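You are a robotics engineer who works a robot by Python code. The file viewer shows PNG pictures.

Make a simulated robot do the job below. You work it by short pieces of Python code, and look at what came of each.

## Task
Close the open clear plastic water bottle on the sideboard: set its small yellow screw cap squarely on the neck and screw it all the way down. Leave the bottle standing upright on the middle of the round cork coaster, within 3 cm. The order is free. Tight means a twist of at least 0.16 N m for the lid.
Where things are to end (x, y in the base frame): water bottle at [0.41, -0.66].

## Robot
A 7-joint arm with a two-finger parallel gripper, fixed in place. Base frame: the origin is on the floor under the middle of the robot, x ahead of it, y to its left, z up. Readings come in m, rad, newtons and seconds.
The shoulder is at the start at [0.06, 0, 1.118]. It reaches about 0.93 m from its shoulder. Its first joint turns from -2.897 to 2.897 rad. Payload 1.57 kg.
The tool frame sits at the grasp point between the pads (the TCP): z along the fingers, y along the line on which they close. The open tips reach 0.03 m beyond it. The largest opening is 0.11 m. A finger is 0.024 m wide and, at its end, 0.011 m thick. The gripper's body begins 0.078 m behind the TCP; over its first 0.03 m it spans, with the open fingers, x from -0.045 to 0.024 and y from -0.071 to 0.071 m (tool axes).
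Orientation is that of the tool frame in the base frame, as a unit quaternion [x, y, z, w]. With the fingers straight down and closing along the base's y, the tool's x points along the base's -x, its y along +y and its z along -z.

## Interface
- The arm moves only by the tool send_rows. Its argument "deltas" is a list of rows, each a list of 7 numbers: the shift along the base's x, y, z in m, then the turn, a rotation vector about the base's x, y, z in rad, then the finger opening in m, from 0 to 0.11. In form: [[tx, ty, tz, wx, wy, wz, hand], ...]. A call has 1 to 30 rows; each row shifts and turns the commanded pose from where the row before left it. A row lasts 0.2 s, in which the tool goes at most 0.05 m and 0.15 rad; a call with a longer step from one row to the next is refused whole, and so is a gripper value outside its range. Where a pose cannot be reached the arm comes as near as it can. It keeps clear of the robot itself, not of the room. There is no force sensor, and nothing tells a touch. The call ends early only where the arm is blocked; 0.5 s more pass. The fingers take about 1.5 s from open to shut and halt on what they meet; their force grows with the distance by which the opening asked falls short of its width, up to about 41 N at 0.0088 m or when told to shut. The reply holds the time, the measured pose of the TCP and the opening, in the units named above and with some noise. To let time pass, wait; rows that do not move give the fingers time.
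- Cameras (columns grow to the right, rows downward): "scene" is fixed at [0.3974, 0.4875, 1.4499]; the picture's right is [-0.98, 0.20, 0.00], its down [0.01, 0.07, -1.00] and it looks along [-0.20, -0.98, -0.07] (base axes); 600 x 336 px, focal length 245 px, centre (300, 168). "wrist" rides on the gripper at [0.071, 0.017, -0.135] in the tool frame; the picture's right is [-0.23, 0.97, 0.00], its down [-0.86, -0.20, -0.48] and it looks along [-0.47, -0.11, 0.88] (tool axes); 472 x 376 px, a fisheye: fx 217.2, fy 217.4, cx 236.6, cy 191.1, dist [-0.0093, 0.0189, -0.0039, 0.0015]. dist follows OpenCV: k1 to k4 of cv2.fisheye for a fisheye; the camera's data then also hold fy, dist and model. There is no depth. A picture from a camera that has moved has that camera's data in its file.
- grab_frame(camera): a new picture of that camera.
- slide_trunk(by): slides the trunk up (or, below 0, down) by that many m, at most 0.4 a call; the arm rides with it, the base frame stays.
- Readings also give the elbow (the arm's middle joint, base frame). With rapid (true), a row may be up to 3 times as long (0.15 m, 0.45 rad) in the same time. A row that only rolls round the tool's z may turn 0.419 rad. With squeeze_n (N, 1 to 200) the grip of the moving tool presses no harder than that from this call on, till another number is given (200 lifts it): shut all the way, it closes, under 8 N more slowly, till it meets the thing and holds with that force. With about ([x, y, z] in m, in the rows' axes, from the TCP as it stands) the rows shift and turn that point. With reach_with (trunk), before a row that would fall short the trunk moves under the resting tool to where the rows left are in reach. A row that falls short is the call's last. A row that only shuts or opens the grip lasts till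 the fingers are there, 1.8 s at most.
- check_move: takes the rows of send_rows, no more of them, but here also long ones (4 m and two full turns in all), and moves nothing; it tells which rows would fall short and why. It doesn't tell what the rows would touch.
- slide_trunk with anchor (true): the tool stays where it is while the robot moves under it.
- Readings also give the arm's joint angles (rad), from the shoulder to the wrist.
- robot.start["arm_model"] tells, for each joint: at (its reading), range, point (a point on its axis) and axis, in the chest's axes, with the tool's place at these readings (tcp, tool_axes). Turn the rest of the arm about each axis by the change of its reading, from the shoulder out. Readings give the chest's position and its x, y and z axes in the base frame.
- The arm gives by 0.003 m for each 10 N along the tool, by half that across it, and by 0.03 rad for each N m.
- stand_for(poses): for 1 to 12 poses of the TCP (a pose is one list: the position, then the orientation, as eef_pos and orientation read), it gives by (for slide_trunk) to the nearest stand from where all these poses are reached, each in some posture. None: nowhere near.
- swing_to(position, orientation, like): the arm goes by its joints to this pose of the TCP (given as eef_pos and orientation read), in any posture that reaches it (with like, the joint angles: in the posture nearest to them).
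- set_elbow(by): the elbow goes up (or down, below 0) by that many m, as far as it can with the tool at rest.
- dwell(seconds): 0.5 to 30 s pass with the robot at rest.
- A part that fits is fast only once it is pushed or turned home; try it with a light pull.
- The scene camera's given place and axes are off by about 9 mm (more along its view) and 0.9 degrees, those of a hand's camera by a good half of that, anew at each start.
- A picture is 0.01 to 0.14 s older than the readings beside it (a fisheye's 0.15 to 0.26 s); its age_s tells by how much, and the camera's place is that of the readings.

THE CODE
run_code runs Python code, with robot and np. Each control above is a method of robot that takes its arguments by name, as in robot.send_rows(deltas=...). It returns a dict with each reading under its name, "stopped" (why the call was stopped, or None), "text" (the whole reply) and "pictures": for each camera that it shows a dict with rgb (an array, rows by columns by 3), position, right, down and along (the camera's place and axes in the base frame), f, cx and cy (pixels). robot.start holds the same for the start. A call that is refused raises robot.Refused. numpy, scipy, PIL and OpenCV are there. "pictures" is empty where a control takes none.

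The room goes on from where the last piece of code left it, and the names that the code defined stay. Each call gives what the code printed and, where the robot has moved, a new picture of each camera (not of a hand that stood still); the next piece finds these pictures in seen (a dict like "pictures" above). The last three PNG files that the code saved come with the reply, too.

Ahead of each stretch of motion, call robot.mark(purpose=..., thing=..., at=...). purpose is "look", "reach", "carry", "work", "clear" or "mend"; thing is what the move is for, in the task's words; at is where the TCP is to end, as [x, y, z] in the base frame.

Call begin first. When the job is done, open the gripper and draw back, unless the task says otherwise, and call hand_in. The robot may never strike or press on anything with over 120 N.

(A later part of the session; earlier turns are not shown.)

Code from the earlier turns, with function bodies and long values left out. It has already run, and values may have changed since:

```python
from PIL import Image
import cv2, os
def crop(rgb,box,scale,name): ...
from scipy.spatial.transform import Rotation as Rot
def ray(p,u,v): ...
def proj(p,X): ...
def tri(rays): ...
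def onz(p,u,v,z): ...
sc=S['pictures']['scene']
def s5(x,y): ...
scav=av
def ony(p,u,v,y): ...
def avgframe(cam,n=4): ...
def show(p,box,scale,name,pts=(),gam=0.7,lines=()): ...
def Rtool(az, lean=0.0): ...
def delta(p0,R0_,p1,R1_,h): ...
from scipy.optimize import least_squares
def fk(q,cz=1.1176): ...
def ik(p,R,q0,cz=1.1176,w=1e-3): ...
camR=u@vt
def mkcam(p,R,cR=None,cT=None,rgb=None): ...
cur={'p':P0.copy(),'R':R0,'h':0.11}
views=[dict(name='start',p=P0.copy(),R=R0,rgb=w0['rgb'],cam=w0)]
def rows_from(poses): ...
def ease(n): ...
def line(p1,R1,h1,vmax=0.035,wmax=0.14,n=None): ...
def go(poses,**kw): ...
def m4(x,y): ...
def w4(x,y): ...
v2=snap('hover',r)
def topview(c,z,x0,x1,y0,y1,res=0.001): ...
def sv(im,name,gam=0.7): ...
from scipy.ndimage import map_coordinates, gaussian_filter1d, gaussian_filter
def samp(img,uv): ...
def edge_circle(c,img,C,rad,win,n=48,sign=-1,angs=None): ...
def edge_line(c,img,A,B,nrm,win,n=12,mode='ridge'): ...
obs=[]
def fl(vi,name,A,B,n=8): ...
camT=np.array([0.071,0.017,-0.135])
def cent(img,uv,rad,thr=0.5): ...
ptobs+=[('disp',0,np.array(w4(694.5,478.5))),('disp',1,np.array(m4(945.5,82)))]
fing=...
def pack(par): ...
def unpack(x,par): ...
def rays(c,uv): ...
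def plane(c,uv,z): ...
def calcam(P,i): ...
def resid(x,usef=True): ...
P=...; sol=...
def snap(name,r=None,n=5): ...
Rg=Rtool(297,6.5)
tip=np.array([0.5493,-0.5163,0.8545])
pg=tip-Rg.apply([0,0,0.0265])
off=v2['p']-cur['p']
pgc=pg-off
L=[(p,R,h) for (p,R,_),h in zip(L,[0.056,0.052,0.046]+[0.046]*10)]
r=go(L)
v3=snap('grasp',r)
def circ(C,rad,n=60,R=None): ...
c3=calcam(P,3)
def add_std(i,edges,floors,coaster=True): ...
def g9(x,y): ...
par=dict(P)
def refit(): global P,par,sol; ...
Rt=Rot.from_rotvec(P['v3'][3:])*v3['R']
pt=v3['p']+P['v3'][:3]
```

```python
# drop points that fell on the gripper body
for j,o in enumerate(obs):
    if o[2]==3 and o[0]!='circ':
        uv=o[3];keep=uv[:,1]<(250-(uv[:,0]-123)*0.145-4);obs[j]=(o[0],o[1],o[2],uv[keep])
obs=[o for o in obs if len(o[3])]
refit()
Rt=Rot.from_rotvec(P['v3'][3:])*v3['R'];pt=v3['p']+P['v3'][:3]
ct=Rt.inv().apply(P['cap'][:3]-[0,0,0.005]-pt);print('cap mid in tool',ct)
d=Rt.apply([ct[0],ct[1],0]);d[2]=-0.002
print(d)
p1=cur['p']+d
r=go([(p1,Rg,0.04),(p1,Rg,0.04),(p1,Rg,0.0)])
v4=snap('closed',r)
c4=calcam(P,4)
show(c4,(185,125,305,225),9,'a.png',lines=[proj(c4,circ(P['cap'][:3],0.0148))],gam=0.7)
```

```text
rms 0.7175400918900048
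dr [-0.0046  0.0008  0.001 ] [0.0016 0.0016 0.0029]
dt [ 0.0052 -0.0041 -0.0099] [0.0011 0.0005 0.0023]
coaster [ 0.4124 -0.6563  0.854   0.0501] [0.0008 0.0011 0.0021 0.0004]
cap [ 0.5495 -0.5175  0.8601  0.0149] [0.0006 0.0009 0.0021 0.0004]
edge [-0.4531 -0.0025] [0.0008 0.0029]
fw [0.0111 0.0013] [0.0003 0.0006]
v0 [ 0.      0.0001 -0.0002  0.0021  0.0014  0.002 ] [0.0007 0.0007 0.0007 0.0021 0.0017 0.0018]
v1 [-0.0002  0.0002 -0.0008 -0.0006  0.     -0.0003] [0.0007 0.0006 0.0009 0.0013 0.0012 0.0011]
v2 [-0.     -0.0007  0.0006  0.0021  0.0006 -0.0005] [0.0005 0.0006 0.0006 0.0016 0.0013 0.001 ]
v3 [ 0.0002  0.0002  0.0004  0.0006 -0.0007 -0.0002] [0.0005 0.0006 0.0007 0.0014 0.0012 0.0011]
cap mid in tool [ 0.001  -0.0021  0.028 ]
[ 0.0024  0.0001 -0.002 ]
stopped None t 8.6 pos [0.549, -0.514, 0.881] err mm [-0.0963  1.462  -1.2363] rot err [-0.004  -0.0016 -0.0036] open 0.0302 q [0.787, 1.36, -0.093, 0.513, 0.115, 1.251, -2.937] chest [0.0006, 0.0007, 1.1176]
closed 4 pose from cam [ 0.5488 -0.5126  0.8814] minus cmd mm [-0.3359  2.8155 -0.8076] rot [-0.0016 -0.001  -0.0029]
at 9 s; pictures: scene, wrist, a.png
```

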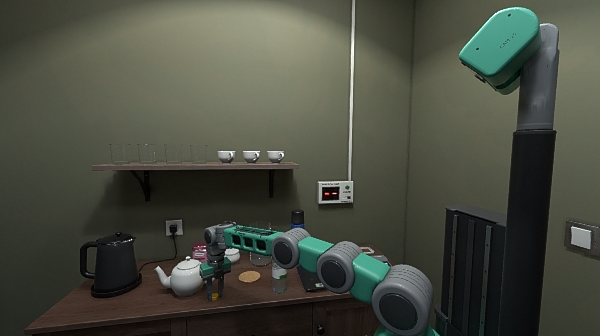

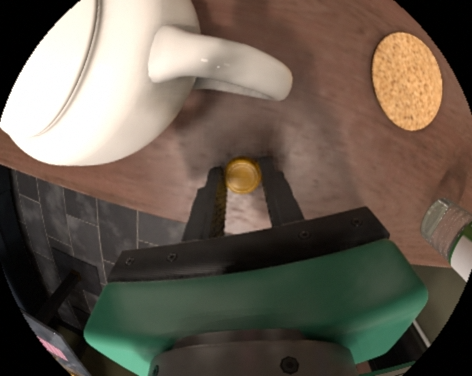

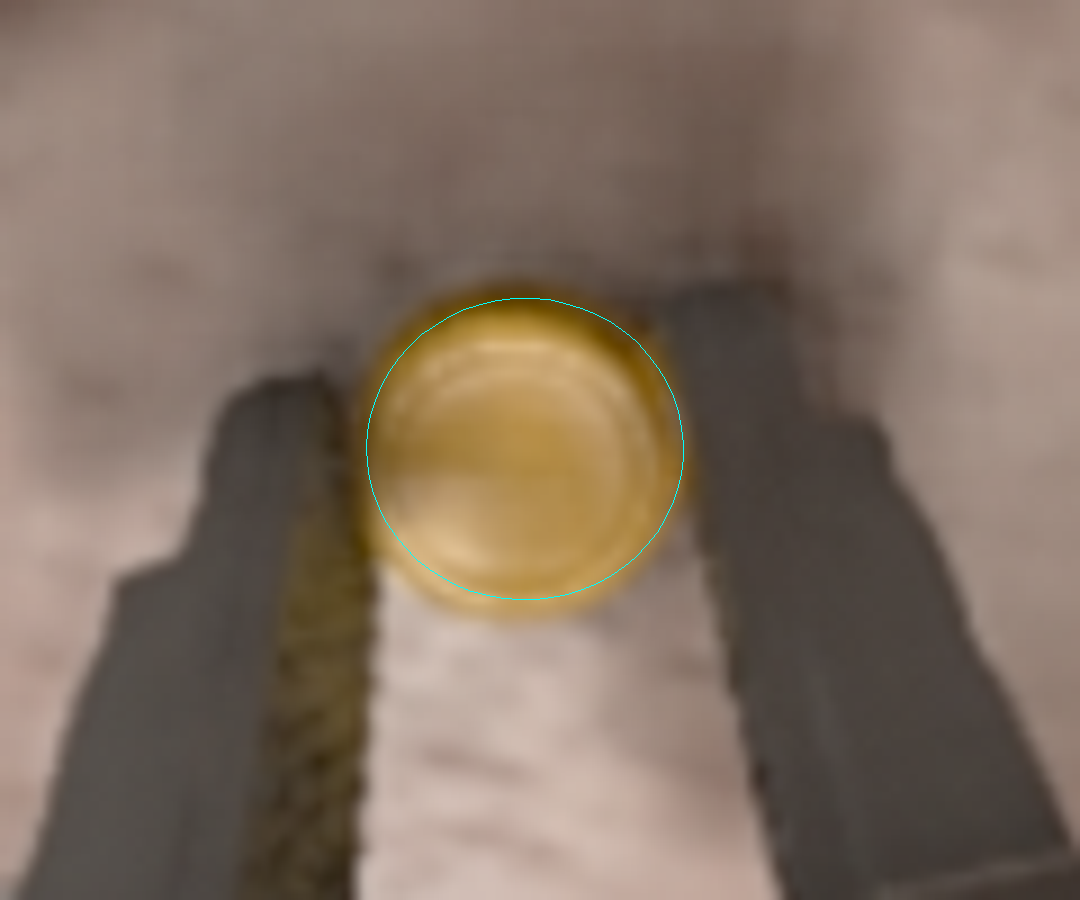

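```python
# scene camera: correct its pose with points known from the wrist fit
scp=dict(sc);scp['rgb']=scav
yel=lambda im:(im[...,0]+im[...,1])/2-im[...,2]
print('scene cents',cent(yel(scav),(249,276),13,),cent(yel(scav),(214.6,296),7),cent(yel(scav),(279.3,244.5),6),cent(scav[...,1],(322.3,284.3),9))
known=[(P['coaster'][:3]-[0,0,0.002],cent(yel(scav),(249,276),13)),(P['cap'][:3]-[0,0,0.004],cent(yel(scav),(214.6,296),7)),(P['disp'],np.array([150+863/5-0.5,200+423/5-0.5]))]
for X,uv in known: print(proj(sc,X)[0]-uv)
c1=calcam(P,1)
uvr=[]
for a in np.linspace(0,2*np.pi,36,endpoint=False):
    rs_=np.linspace(9,18,60);uv=np.array([206.6,62.6])+np.outer(rs_,[np.cos(a),np.sin(a)]);pr=samp(yel(c1['rgb']),uv)
    if pr.max()>45: uvr.append(uv[np.argmax(pr)])
uvr=np.array(uvr)
def fitc(c,uv,z):
    X,_=plane(c,uv,z);s=least_squares(lambda p:np.hypot(X[:,0]-p[0],X[:,1]-p[1])-p[2],[*X[:,:2].mean(0),0.015],loss='soft_l1',f_scale=0.0003);return s.x
for z in(1.04,1.05,1.06):
    f_=fitc(c1,uvr,z);print(z,f_,proj(sc,[f_[0],f_[1],z])[0]-cent(yel(scav),(279.3,244.5),6),proj(calcam(P,0),[f_[0],f_[1],z]))
show(calcam(P,0),(155,205,200,250),16,'a.png',lines=[proj(calcam(P,0),circ([*fitc(c1,uvr,z)[:2],z],0.0158)) for z in(1.04,1.05,1.06)])
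cR=Rot.from_rotvec(P['dr']).as_matrix()@camR;cT=camT+P['dt']
Ls=[]
for p in[(0.31,-0.505,1.12),(0.305,-0.50,1.115),(0.30,-0.51,1.12)]:
    Ls.append(proj(mkcam(p,Rtool(278,6.5),cR,cT),circ([0.287,-0.523,1.05],0.0155)))
show(c4,(185,85,325,225),7,'b.png',lines=Ls)
```

```text
scene cents [249.0128 276.1288] [214.5593 295.5488] [278.7815 245.1588] [321.9795 284.4997]
[-1.4497  1.7728]
[-1.8426  2.2956]
[-1.1594  0.7971]
1.04 [ 0.2838 -0.5302  0.0155] [-1.2032  1.9443] [[170.0324 228.367 ]]
1.05 [ 0.2836 -0.5286  0.0149] [-1.1218 -0.2066] [[169.5035 231.2462]]
1.06 [ 0.2834 -0.527   0.0143] [-1.0401 -2.3667] [[168.9616 234.2364]]
at 9 s; pictures: a.png, b.png
```

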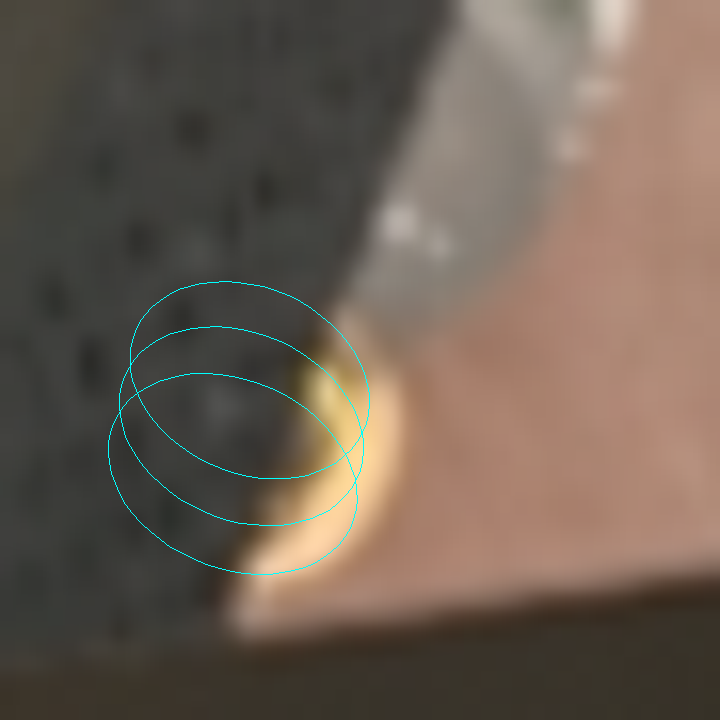

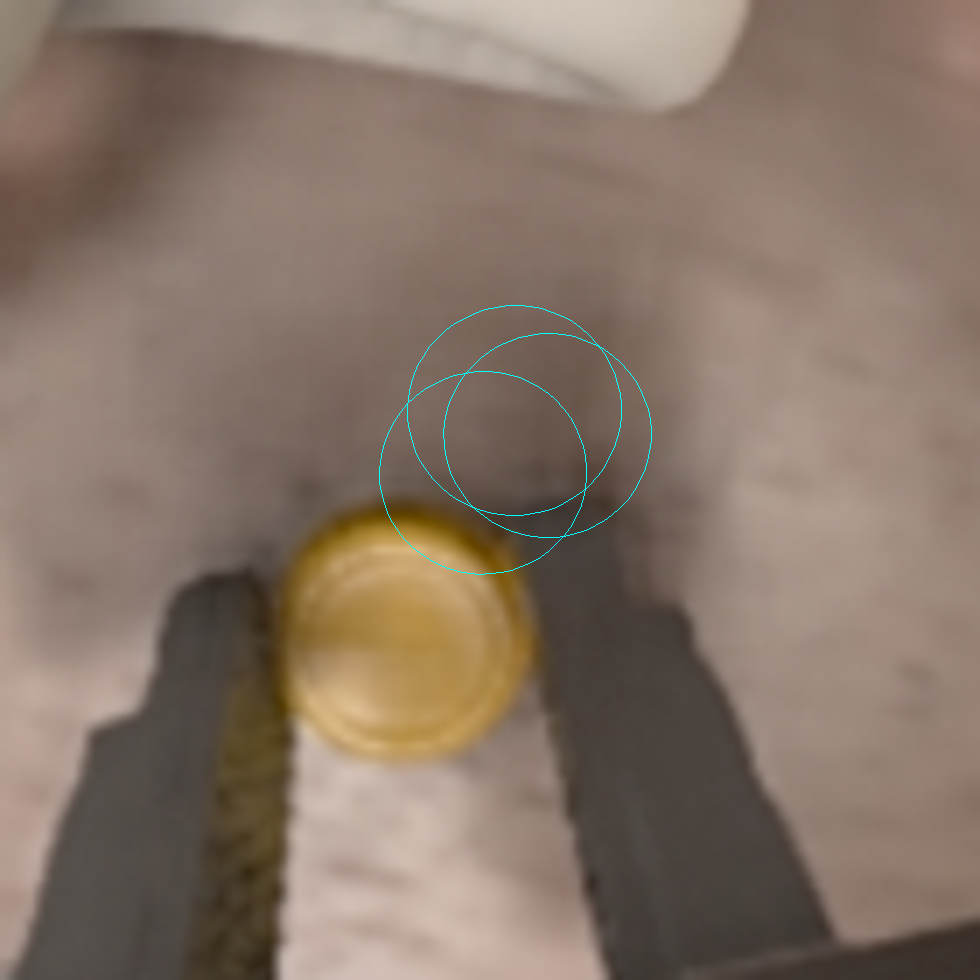

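```python
def bez(ctrl,R1,h,vmax=0.035,wmax=0.14):
    ctrl=[cur['p']]+[np.array(c,float) for c in ctrl];t=np.linspace(0,1,400)[:,None]
    from math import comb
    n=len(ctrl)-1;B=sum(comb(n,i)*t**i*(1-t)**(n-i)*ctrl[i] for i in range(n+1))
    s=np.r_[0,np.cumsum(np.linalg.norm(np.diff(B,axis=0),axis=1))];Ra=cur['R'];rv=(R1*Ra.inv()).as_rotvec();m=1
    while True:
        st=np.diff(np.r_[0,ease(m)]).max()
        if st*s[-1]<=vmax and st*np.linalg.norm(rv)<=wmax:break
        m+=1
    return [(np.array([np.interp(e*s[-1],s,B[:,k]) for k in range(3)]),Rot.from_rotvec(rv*e)*Ra,h) for e in ease(m)]
Rb=Rtool(278,6.5)
L=bez([(0.535,-0.50,1.06),(0.45,-0.50,1.14),(0.305,-0.503,1.125)],Rb,0.0)
t=robot.check_move(deltas=rows_from(L))['text'];print(len(L),t, ik(L[-1][0],Rb,np.array([1.1,0.5,0.1,1,0.1,1.3,-2.9])))
if t.startswith('every'):
    robot.mark(purpose='carry',thing='yellow screw cap',at=[0.284,-0.524,1.085])
    r=go(L)
    v5=snap('nearneck',r)
    c5=calcam(P,5)
    show(c5,(195,105,305,205),10,'a.png',lines=[proj(c5,circ([0.2836,-0.5286,1.05],0.0149))])
    s5c,_=avgframe('scene',6);show(s5c,(250,215,310,300),12,'b.png')
```

```text
13 every row is in reach (array([ 1.0813,  0.353 ,  0.1579,  1.2038,  0.155 ,  1.3174, -2.9439]), np.float64(2.7777081663137205e-06))
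stopped None t 11.7 pos [0.3048, -0.5007, 1.1233] err mm [-0.2  2.3 -1.7] rot err [-0.0029 -0.0007  0.0022] open 0.0302 q [1.075, 0.403, 0.024, 1.306, 0.154, 1.297, -2.937] chest [0.0008, 0.0006, 1.1176]
nearneck 5 pose from cam [ 0.3055 -0.5009  1.124 ] minus cmd mm [ 0.5307  2.0877 -0.9623] rot [-0.0029  0.0032  0.001 ]
at 12 s; pictures: scene, wrist, a.png, b.png
```

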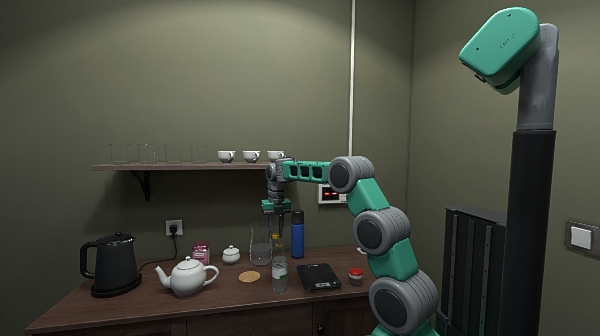

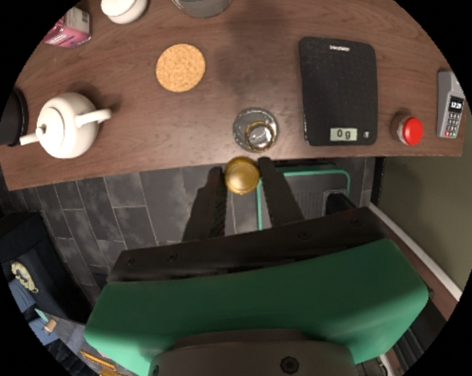

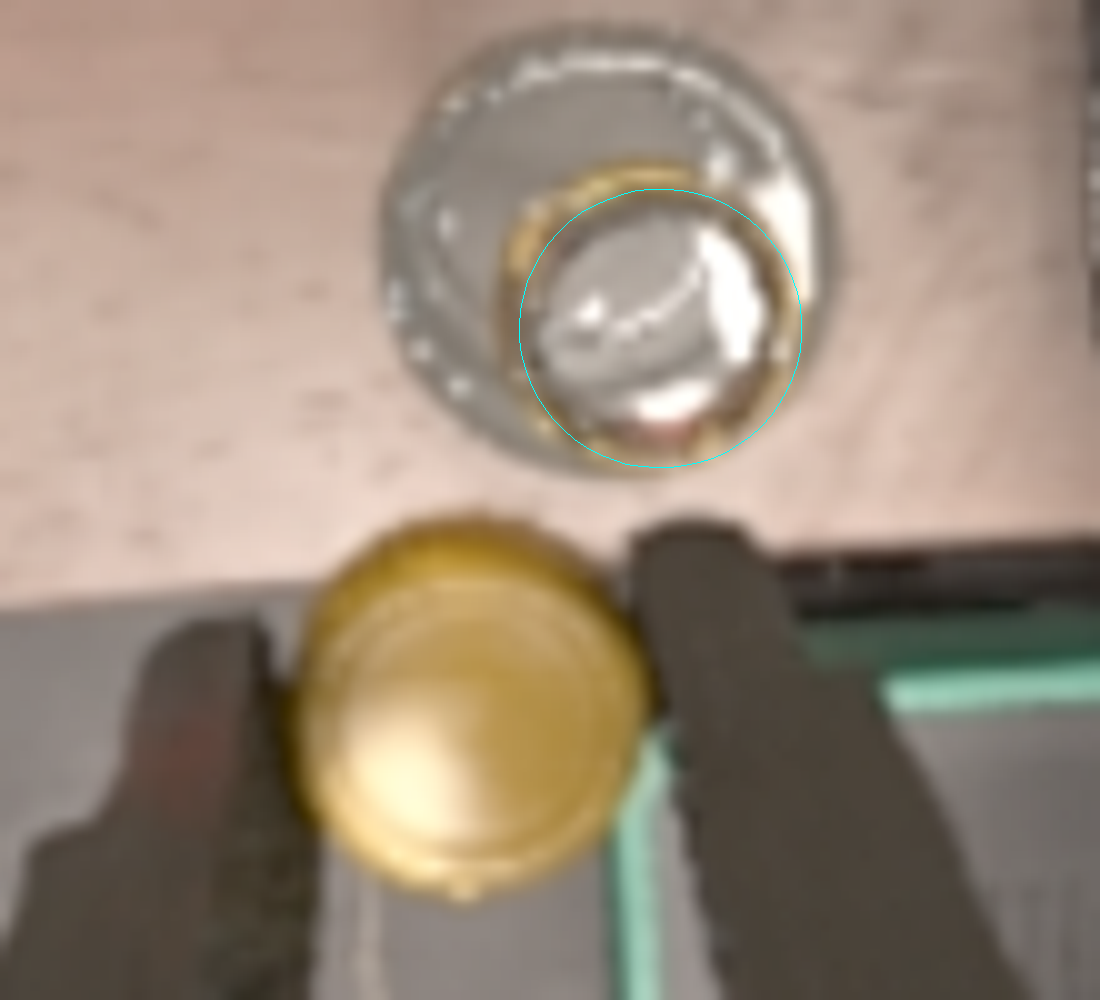

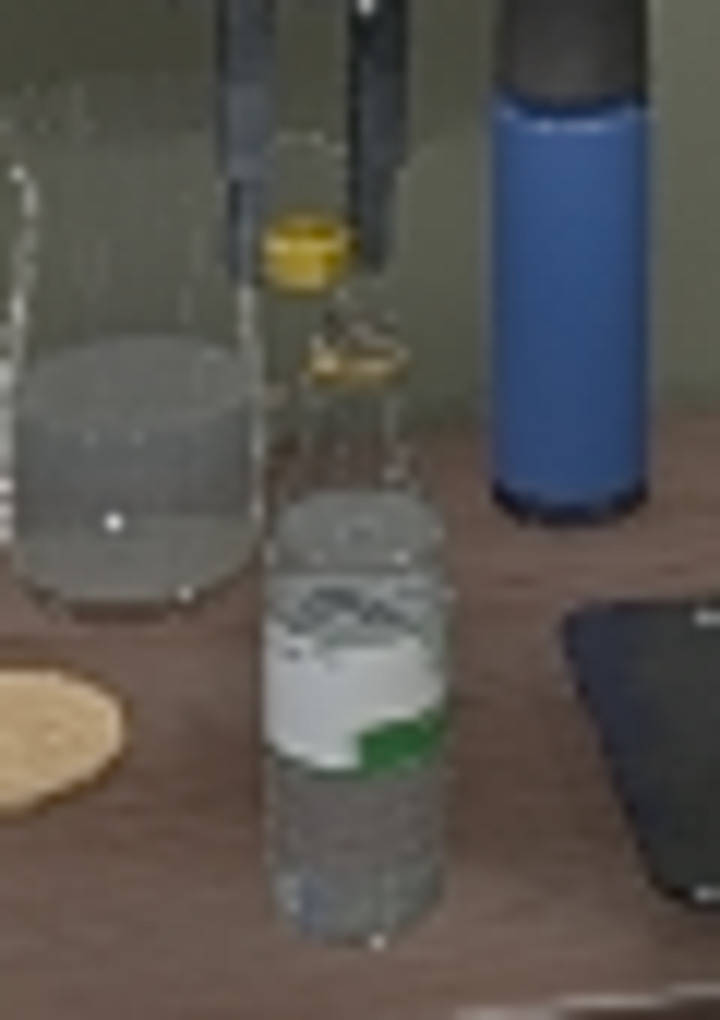

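```python
def ringpts(c,uv0,r0,r1,thr,n=48):
    out=[]
    Y=yel(c['rgb']);
    for a in np.linspace(0,2*np.pi,n,endpoint=False):
        rs_=np.linspace(r0,r1,80);uv=np.array(uv0)+np.outer(rs_,[np.cos(a),np.sin(a)]);pr=samp(Y,uv);k=np.argmax(pr)
        if pr.max()>thr and 2<k<77: out.append(uv[k])
    return np.array(out)
u5=ringpts(c5,(259.3,136),11,18,36)
add_std(5,[(0.34,0.85,16),(-0.2,0.05,6)],[('x2',-0.35,0.2,8),('x3',-0.3,0.3,8),('y0',0.76,0.98,4),('y1',0.6,0.68,3)])
r5=c5['rgb'][...,0]
pb=proj(c5,P['btn'])[0];pd=proj(c5,P['disp'])[0];print(pb,pd)
show(c5,(0,20,472,260),3,'a.png',np.vstack([o[3] for o in obs if o[2]==5]+[u5]))
show(c5,(320,115,380,155),16,'b.png',[pb,pd])
sv(np.kron(np.clip(yel(c5['rgb'])[110:200,215:290]*3,0,255),np.ones((10,10))),'c.png',1)
```

```text
[366.0181 134.4539] [343.2048 133.866 ]
at 12 s; pictures: a.png, b.png, c.png
```

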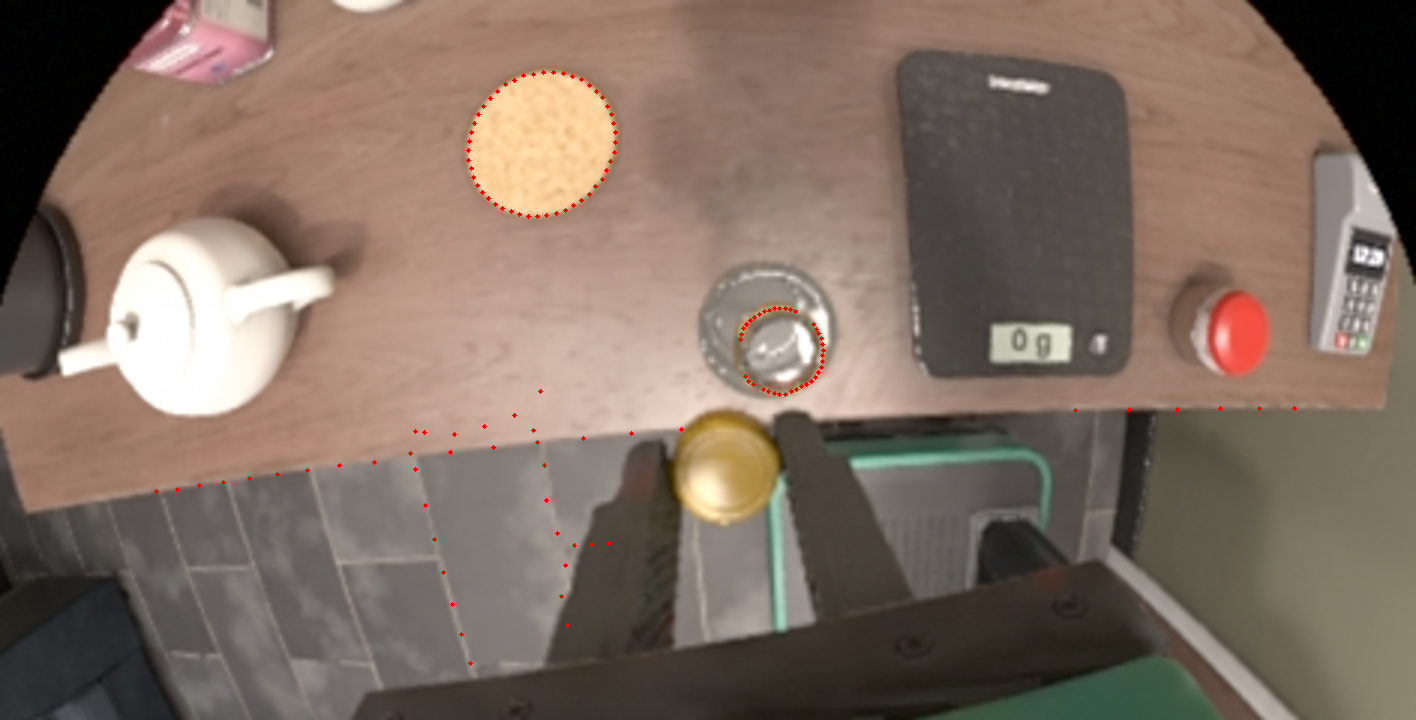

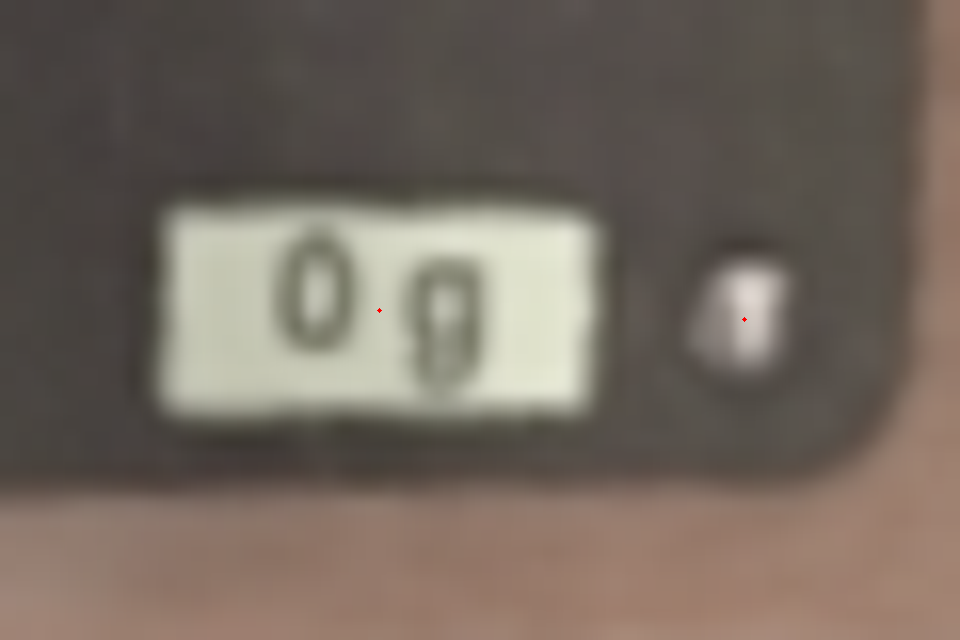

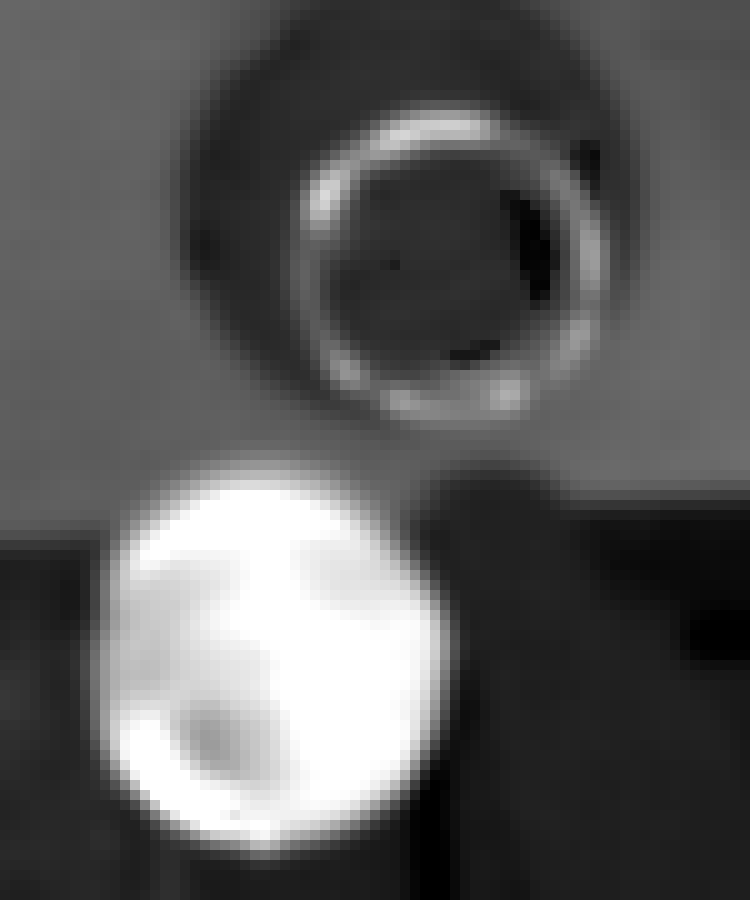

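```python
new=[]
for o in obs:
    if o[2]==5 and o[0] in('fx','fy'):
        uv=o[3]
        if o[0]=='fy':continue
        keep=(uv[:,1]>173)&((uv[:,0]<170)|(uv[:,1]<200));o=(o[0],o[1],o[2],uv[keep])
    if o[2]==5 and o[0]=='ly': o=(o[0],o[1],o[2],o[3][1:])
    new.append(o)
obs=new
obs+= [('circ','ring',1,uvr),('circ','ring',5,u5)]
ptobs+=[('disp',5,np.array([320+377/16-0.5,115+309/16-0.5]))]
par['ring']=np.array([0.284,-0.528,1.05,0.015]);par['v5']=np.zeros(6)
refit()
c5=calcam(P,5)
print(fitc(calcam(P,1),uvr,P['ring'][2]),fitc(c5,u5,P['ring'][2]))
show(calcam(P,0),(155,205,200,250),16,'a.png',lines=[proj(calcam(P,0),circ(P['ring'][:3],P['ring'][3]))])
show(calcam(P,2),(385,155,472,275),8,'b.png',lines=[proj(calcam(P,2),circ([*P['ring'][:2],z],0.03)) for z in(0.853,0.92,0.97)])
# cap silhouettes
def sil(c,uv0,r0,r1,angs):
    Y=np.clip(c['rgb'][...,1]-c['rgb'][...,2],0,None)/(c['rgb'][...,1]+20);out=[]
    for a in angs:
        rs_=np.linspace(r0,r1,90);uv=np.array(uv0)+np.outer(rs_,[np.cos(a),np.sin(a)]);pr=samp(Y,uv)
        out.append(uv[np.argmin(gaussian_filter1d(pr,3,order=1)[3:-3])+3])
    return np.array(out)
ims=[]
for i,uv0 in((2,(235.5,146.5)),(3,(238.6,174)),(4,(242.5,175)),(5,(242,175))):
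    c=calcam(P,i);b=(int(uv0[0])-25,int(uv0[1])-25,int(uv0[0])+25,int(uv0[1])+25)
    im=c['rgb'][b[1]:b[3],b[0]:b[2]];im=im/np.percentile(im,99)*255
    ims.append(cv2.resize(np.clip(im,0,255).astype(np.uint8),None,fx=11,fy=11,interpolation=cv2.INTER_CUBIC))
Image.fromarray(np.vstack([np.hstack(ims[:2]),np.hstack(ims[2:])])).save('c.png')
```

```text
rms 0.7058677391413128
dr [-0.0041  0.0005 -0.0004] [0.0015 0.0016 0.0028]
dt [ 0.0049 -0.0041 -0.0091] [0.001  0.0005 0.0022]
coaster [ 0.4127 -0.6563  0.8534  0.05  ] [0.0008 0.001  0.002  0.0004]
cap [ 0.5495 -0.5174  0.8597  0.0148] [0.0006 0.0008 0.002  0.0004]
edge [-0.4529 -0.0023] [0.0008 0.0027]
fw [0.0111 0.0011] [0.0003 0.0005]
v0 [ 0.      0.0001 -0.0002  0.0022  0.0018  0.0021] [0.0007 0.0007 0.0007 0.0022 0.0019 0.0019]
v1 [ 0.      0.0001 -0.0008 -0.001   0.0009 -0.001 ] [0.0006 0.0005 0.0008 0.0014 0.0013 0.0012]
v2 [ 0.0001 -0.0008  0.0007  0.0014  0.0009 -0.0008] [0.0005 0.0006 0.0007 0.0014 0.0013 0.0011]
v3 [ 0.0004  0.0002  0.0006  0.0001 -0.0002 -0.0004] [0.0005 0.0006 0.0007 0.0012 0.0012 0.0011]
ring [ 0.2841 -0.5288  1.047   0.0152] [0.0007 0.0008 0.0027 0.0004]
v5 [-0.0006  0.0002 -0.0001  0.0018 -0.002   0.0018] [0.0006 0.0006 0.0006 0.0021 0.0013 0.0012]
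[ 0.2841 -0.5289  0.0151] [ 0.2842 -0.5288  0.0152]
at 12 s; pictures: a.png, b.png, c.png
```

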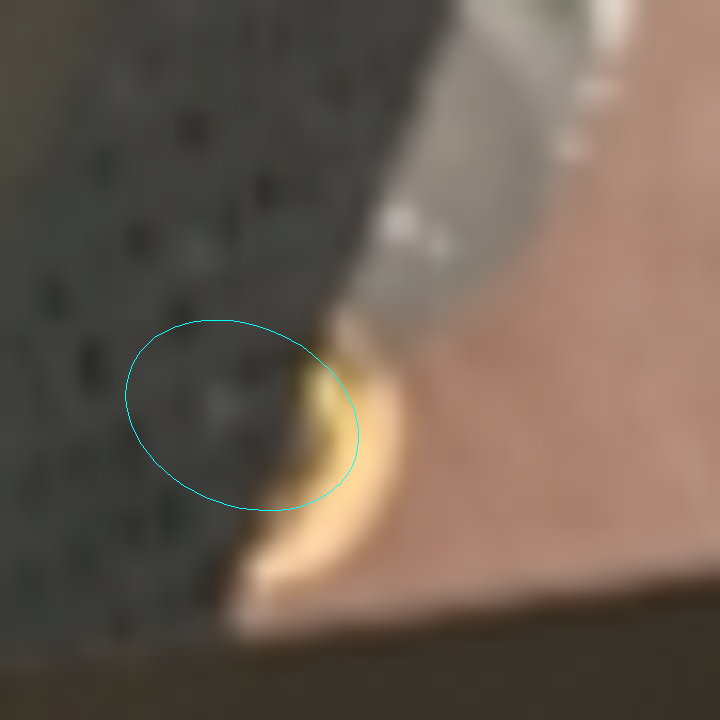

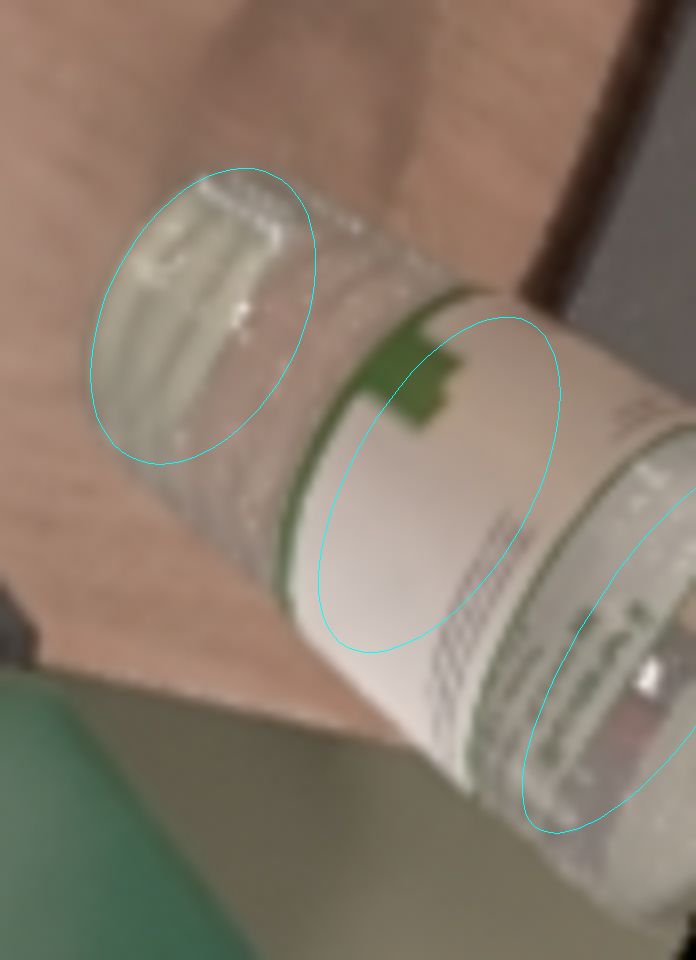

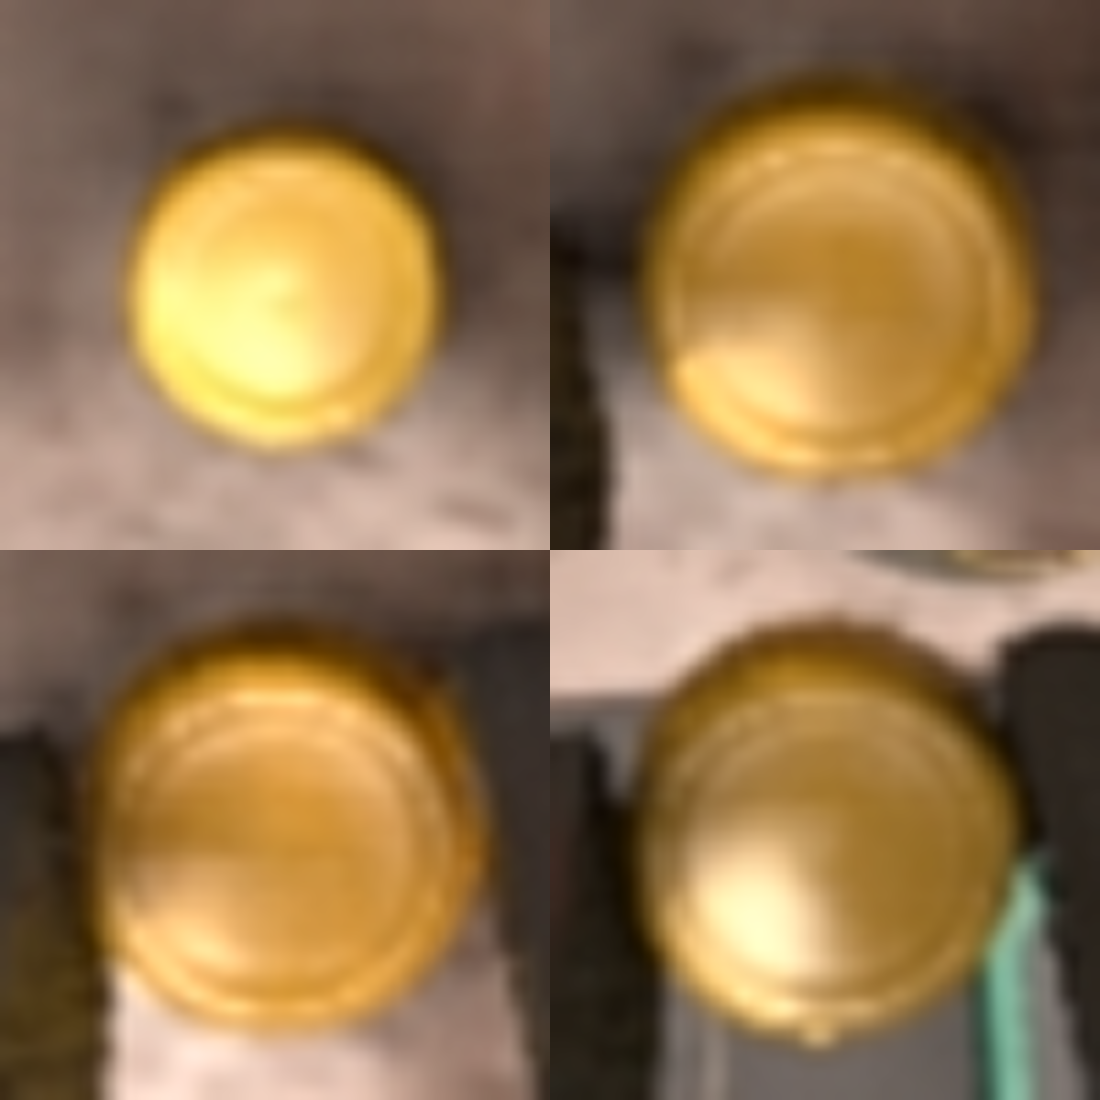

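```python
cT0=calcam(P,None)
Rcap_t=Rg.inv()  # world-level frame in tool axes at the grasp
up_t=Rg.inv().apply([0,0,1])
# height of the cap top below the TCP at the grasp
dz=P['cap'][2]+0.0004-0.8811
def cap_in_tool(uv,dz):
    d=rays(cT0,np.array([uv]))[0];s=(dz-cT0['position']@up_t)/(d@up_t);return cT0['position']+s*d
# groove circle
def groove(c,uv0):
    im=c['rgb'][...,0]+c['rgb'][...,1];im=im/gaussian_filter(im,2.0)
    a=np.linspace(0,2*np.pi,72,endpoint=False)
    def cost(p): return np.mean(samp(im,np.c_[p[0]+p[2]*np.cos(a),p[1]+p[2]*0.955*np.sin(a)]))
    best=min((cost(p),p) for p in[(uv0[0]+i,uv0[1]+j,r_) for i in np.arange(-1,1.01,0.2) for j in np.arange(-1,1.01,0.2) for r_ in np.arange(12,15,0.3)])
    return np.array(best[1])
g3=groove(calcam(P,3),(238.7,175.8));g4=groove(c4,(242.2,176.8));g5=groove(c5,(241.8,176.9));print(g3,g4,g5,proj(calcam(P,3),P['cap'][:3]))
capT=cap_in_tool((g4[:2]+g5[:2])/2,dz);print('cap top in tool',capT)
Rt5=Rot.from_rotvec(P['v5'][3:])*v5['R'];pt5=v5['p']+P['v5'][:3]
capw=pt5+Rt5.apply(capT);print('cap top world',capw)
Lc=[proj(cT0,circ(capT-up_t*h_,r_,R=Rcap_t)) for h_,r_ in((0.001,0.0153),(0.012,0.0153))]
show(c5,(215,150,270,205),18,'a.png',lines=Lc)
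offs=np.array([-1.45,1.6])
def sp(X):return proj(sc,X)-offs
show(s5c,(262,225,295,255),30,'b.png',lines=[sp(circ(capw,0.0153)),sp(circ(capw-[0,0,0.012],0.0153)),sp(circ(P['ring'][:3],0.0152))])
scp['rgb']=scav
show(scp,(262,225,295,255),30,'c.png',lines=[sp(circ(P['ring'][:3],0.0152)),sp(circ(P['ring'][:3]+[0,0,0.015],0.012))])
```

```text
[238.5 176.   12.9] [241.6 177.   13.2] [241.4 177.1  13.2] [[238.6564 175.643 ]]
cap top in tool [0.0006 0.0001 0.0212]
cap top world [ 0.3052 -0.5037  1.1029]
at 12 s; pictures: a.png, b.png, c.png
```

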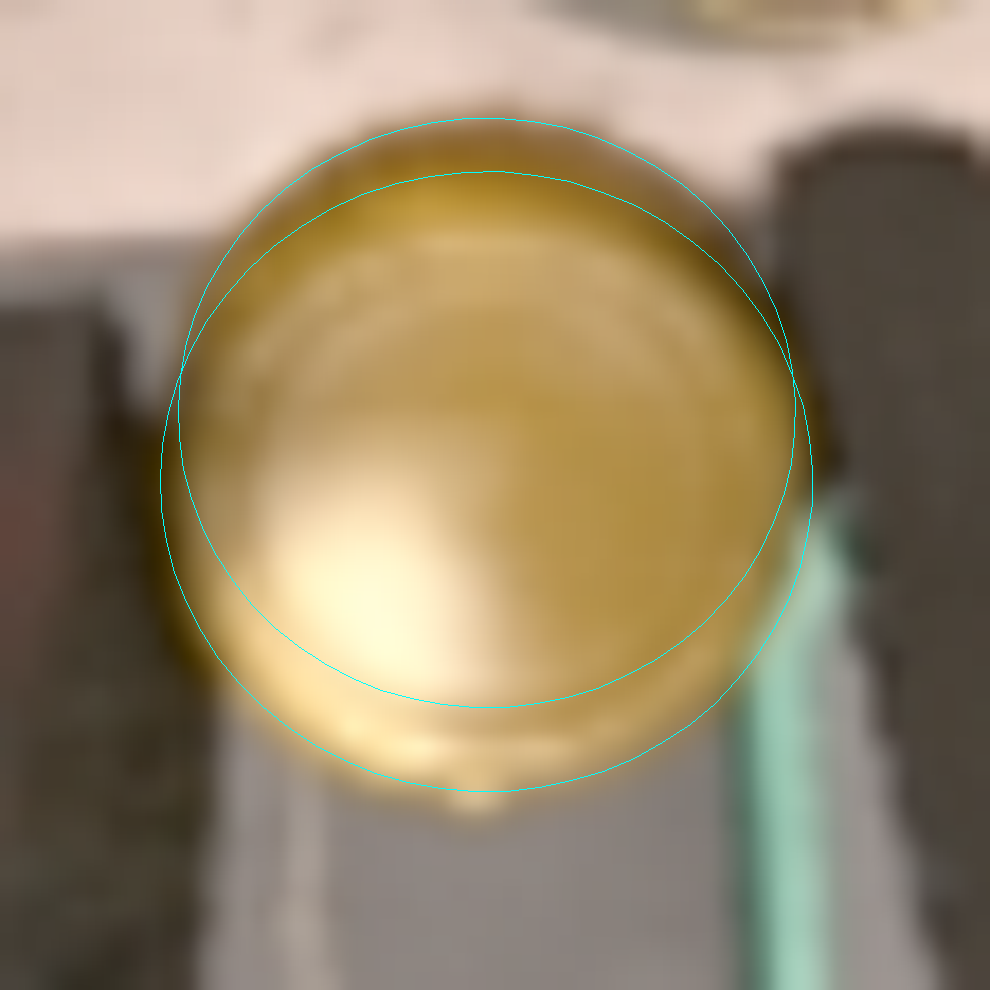

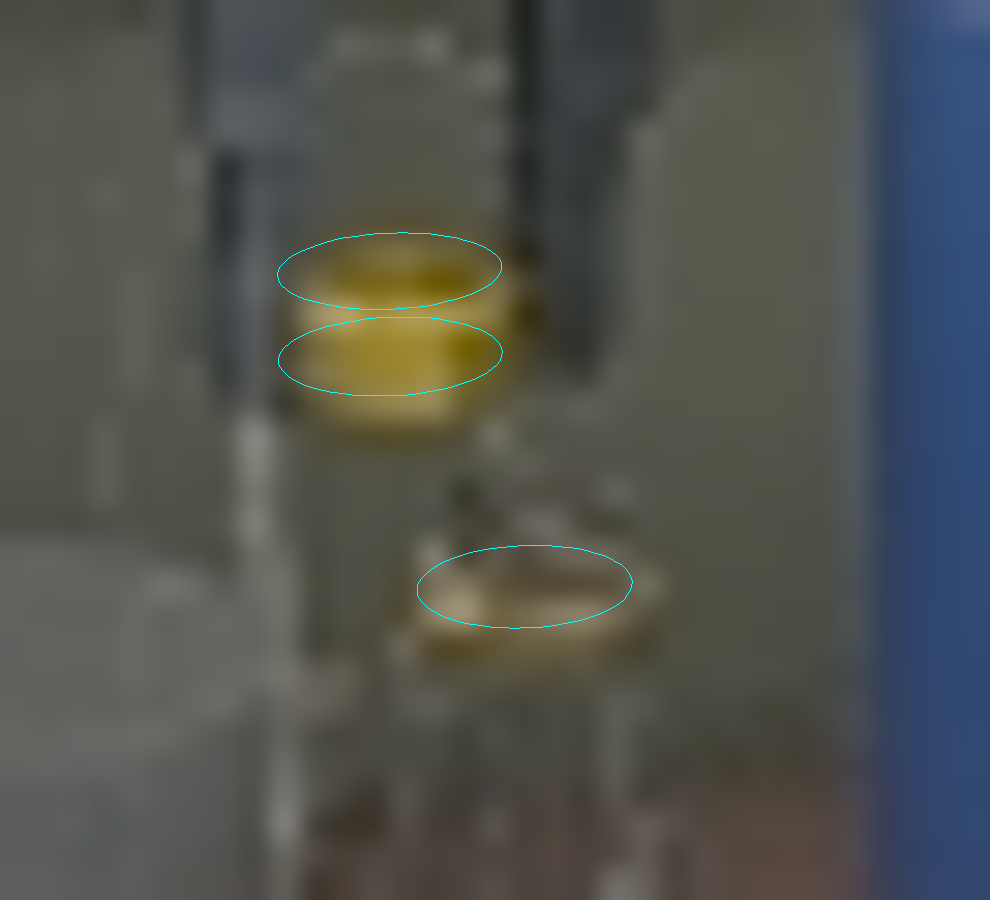

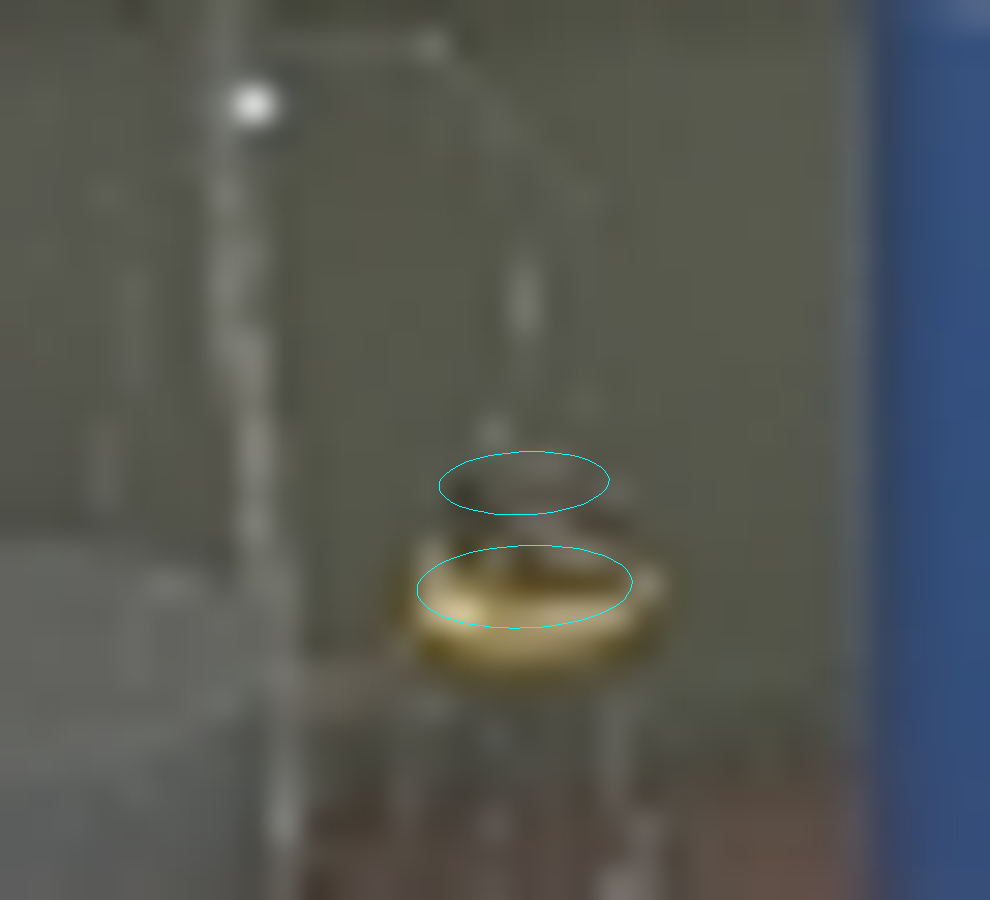

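```python
def pose_for(captop,az,lean=6.5):
    R=Rtool(az,lean);return np.array(captop)-R.apply(capT),R
neck=P['ring'][:2].copy()
pn,Rn=pose_for([*neck,1.083],274.5)
off5=pt5-cur['p'];print(off5)
bias=np.array([0.0,0.0015,-0.0013])
print(ik(pn,Rn,np.array(r['joint angles'])))
L=bez([cur['p']+[-0.018,-0.021,-0.002],pn-bias],Rn,0.0,vmax=0.015)
t=robot.check_move(deltas=rows_from(L))['text'];print(len(L),t)
if t.startswith('every'):
    r=go(L);print(r['text'])
    v6=snap('above',r)
    c6=calcam(P,6)
    show(c6,(205,120,285,205),12,'a.png',lines=[proj(c6,circ(P['ring'][:3],P['ring'][3]))])
    s6c,_=avgframe('scene',6);show(s6c,(262,225,295,255),30,'b.png')
```

```text
[-0.0001  0.0023 -0.0011]
(array([ 1.1349,  0.4605,  0.0309,  1.2675,  0.1354,  1.2738, -2.9159]), np.float64(9.502018449108729e-07))
4 every row is in reach
stopped None t 13.0 pos [0.2823, -0.5282, 1.106] err mm [-1.6781 -0.8504  0.6744] rot err [ 0.0016  0.0001 -0.0034] open 0.0302 q [1.134, 0.461, 0.031, 1.264, 0.138, 1.279, -2.916] chest [0.0006, 0.0007, 1.1176]
time_s: 13.0
eef_pos: [0.2823, -0.5282, 1.106]
orientation: [0.732, -0.679, 0.041, 0.038]
opening: 0.0302
joint angles: [1.134, 0.461, 0.031, 1.264, 0.138, 1.279, -2.916]
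elbow: [0.1336, -0.1586, 1.3771]
joints allow a turn about the tool's z of: [5.934, 0.0]
trunk travel left (down, up): [-0.525, 0.065]
chest position: [0.0006, 0.0007, 1.1176]
chest axes: [[1.0, 0.0, 0.0], [0.0, 1.0, 0.0001], [0.0, -0.0001, 1.0]]
above 6 pose from cam [ 0.2826 -0.5269  1.1071] minus cmd mm [-1.4126  0.4683  1.7291] rot [ 0.0043  0.0018 -0.0018]
at 13 s; pictures: scene, wrist, a.png, b.png
```

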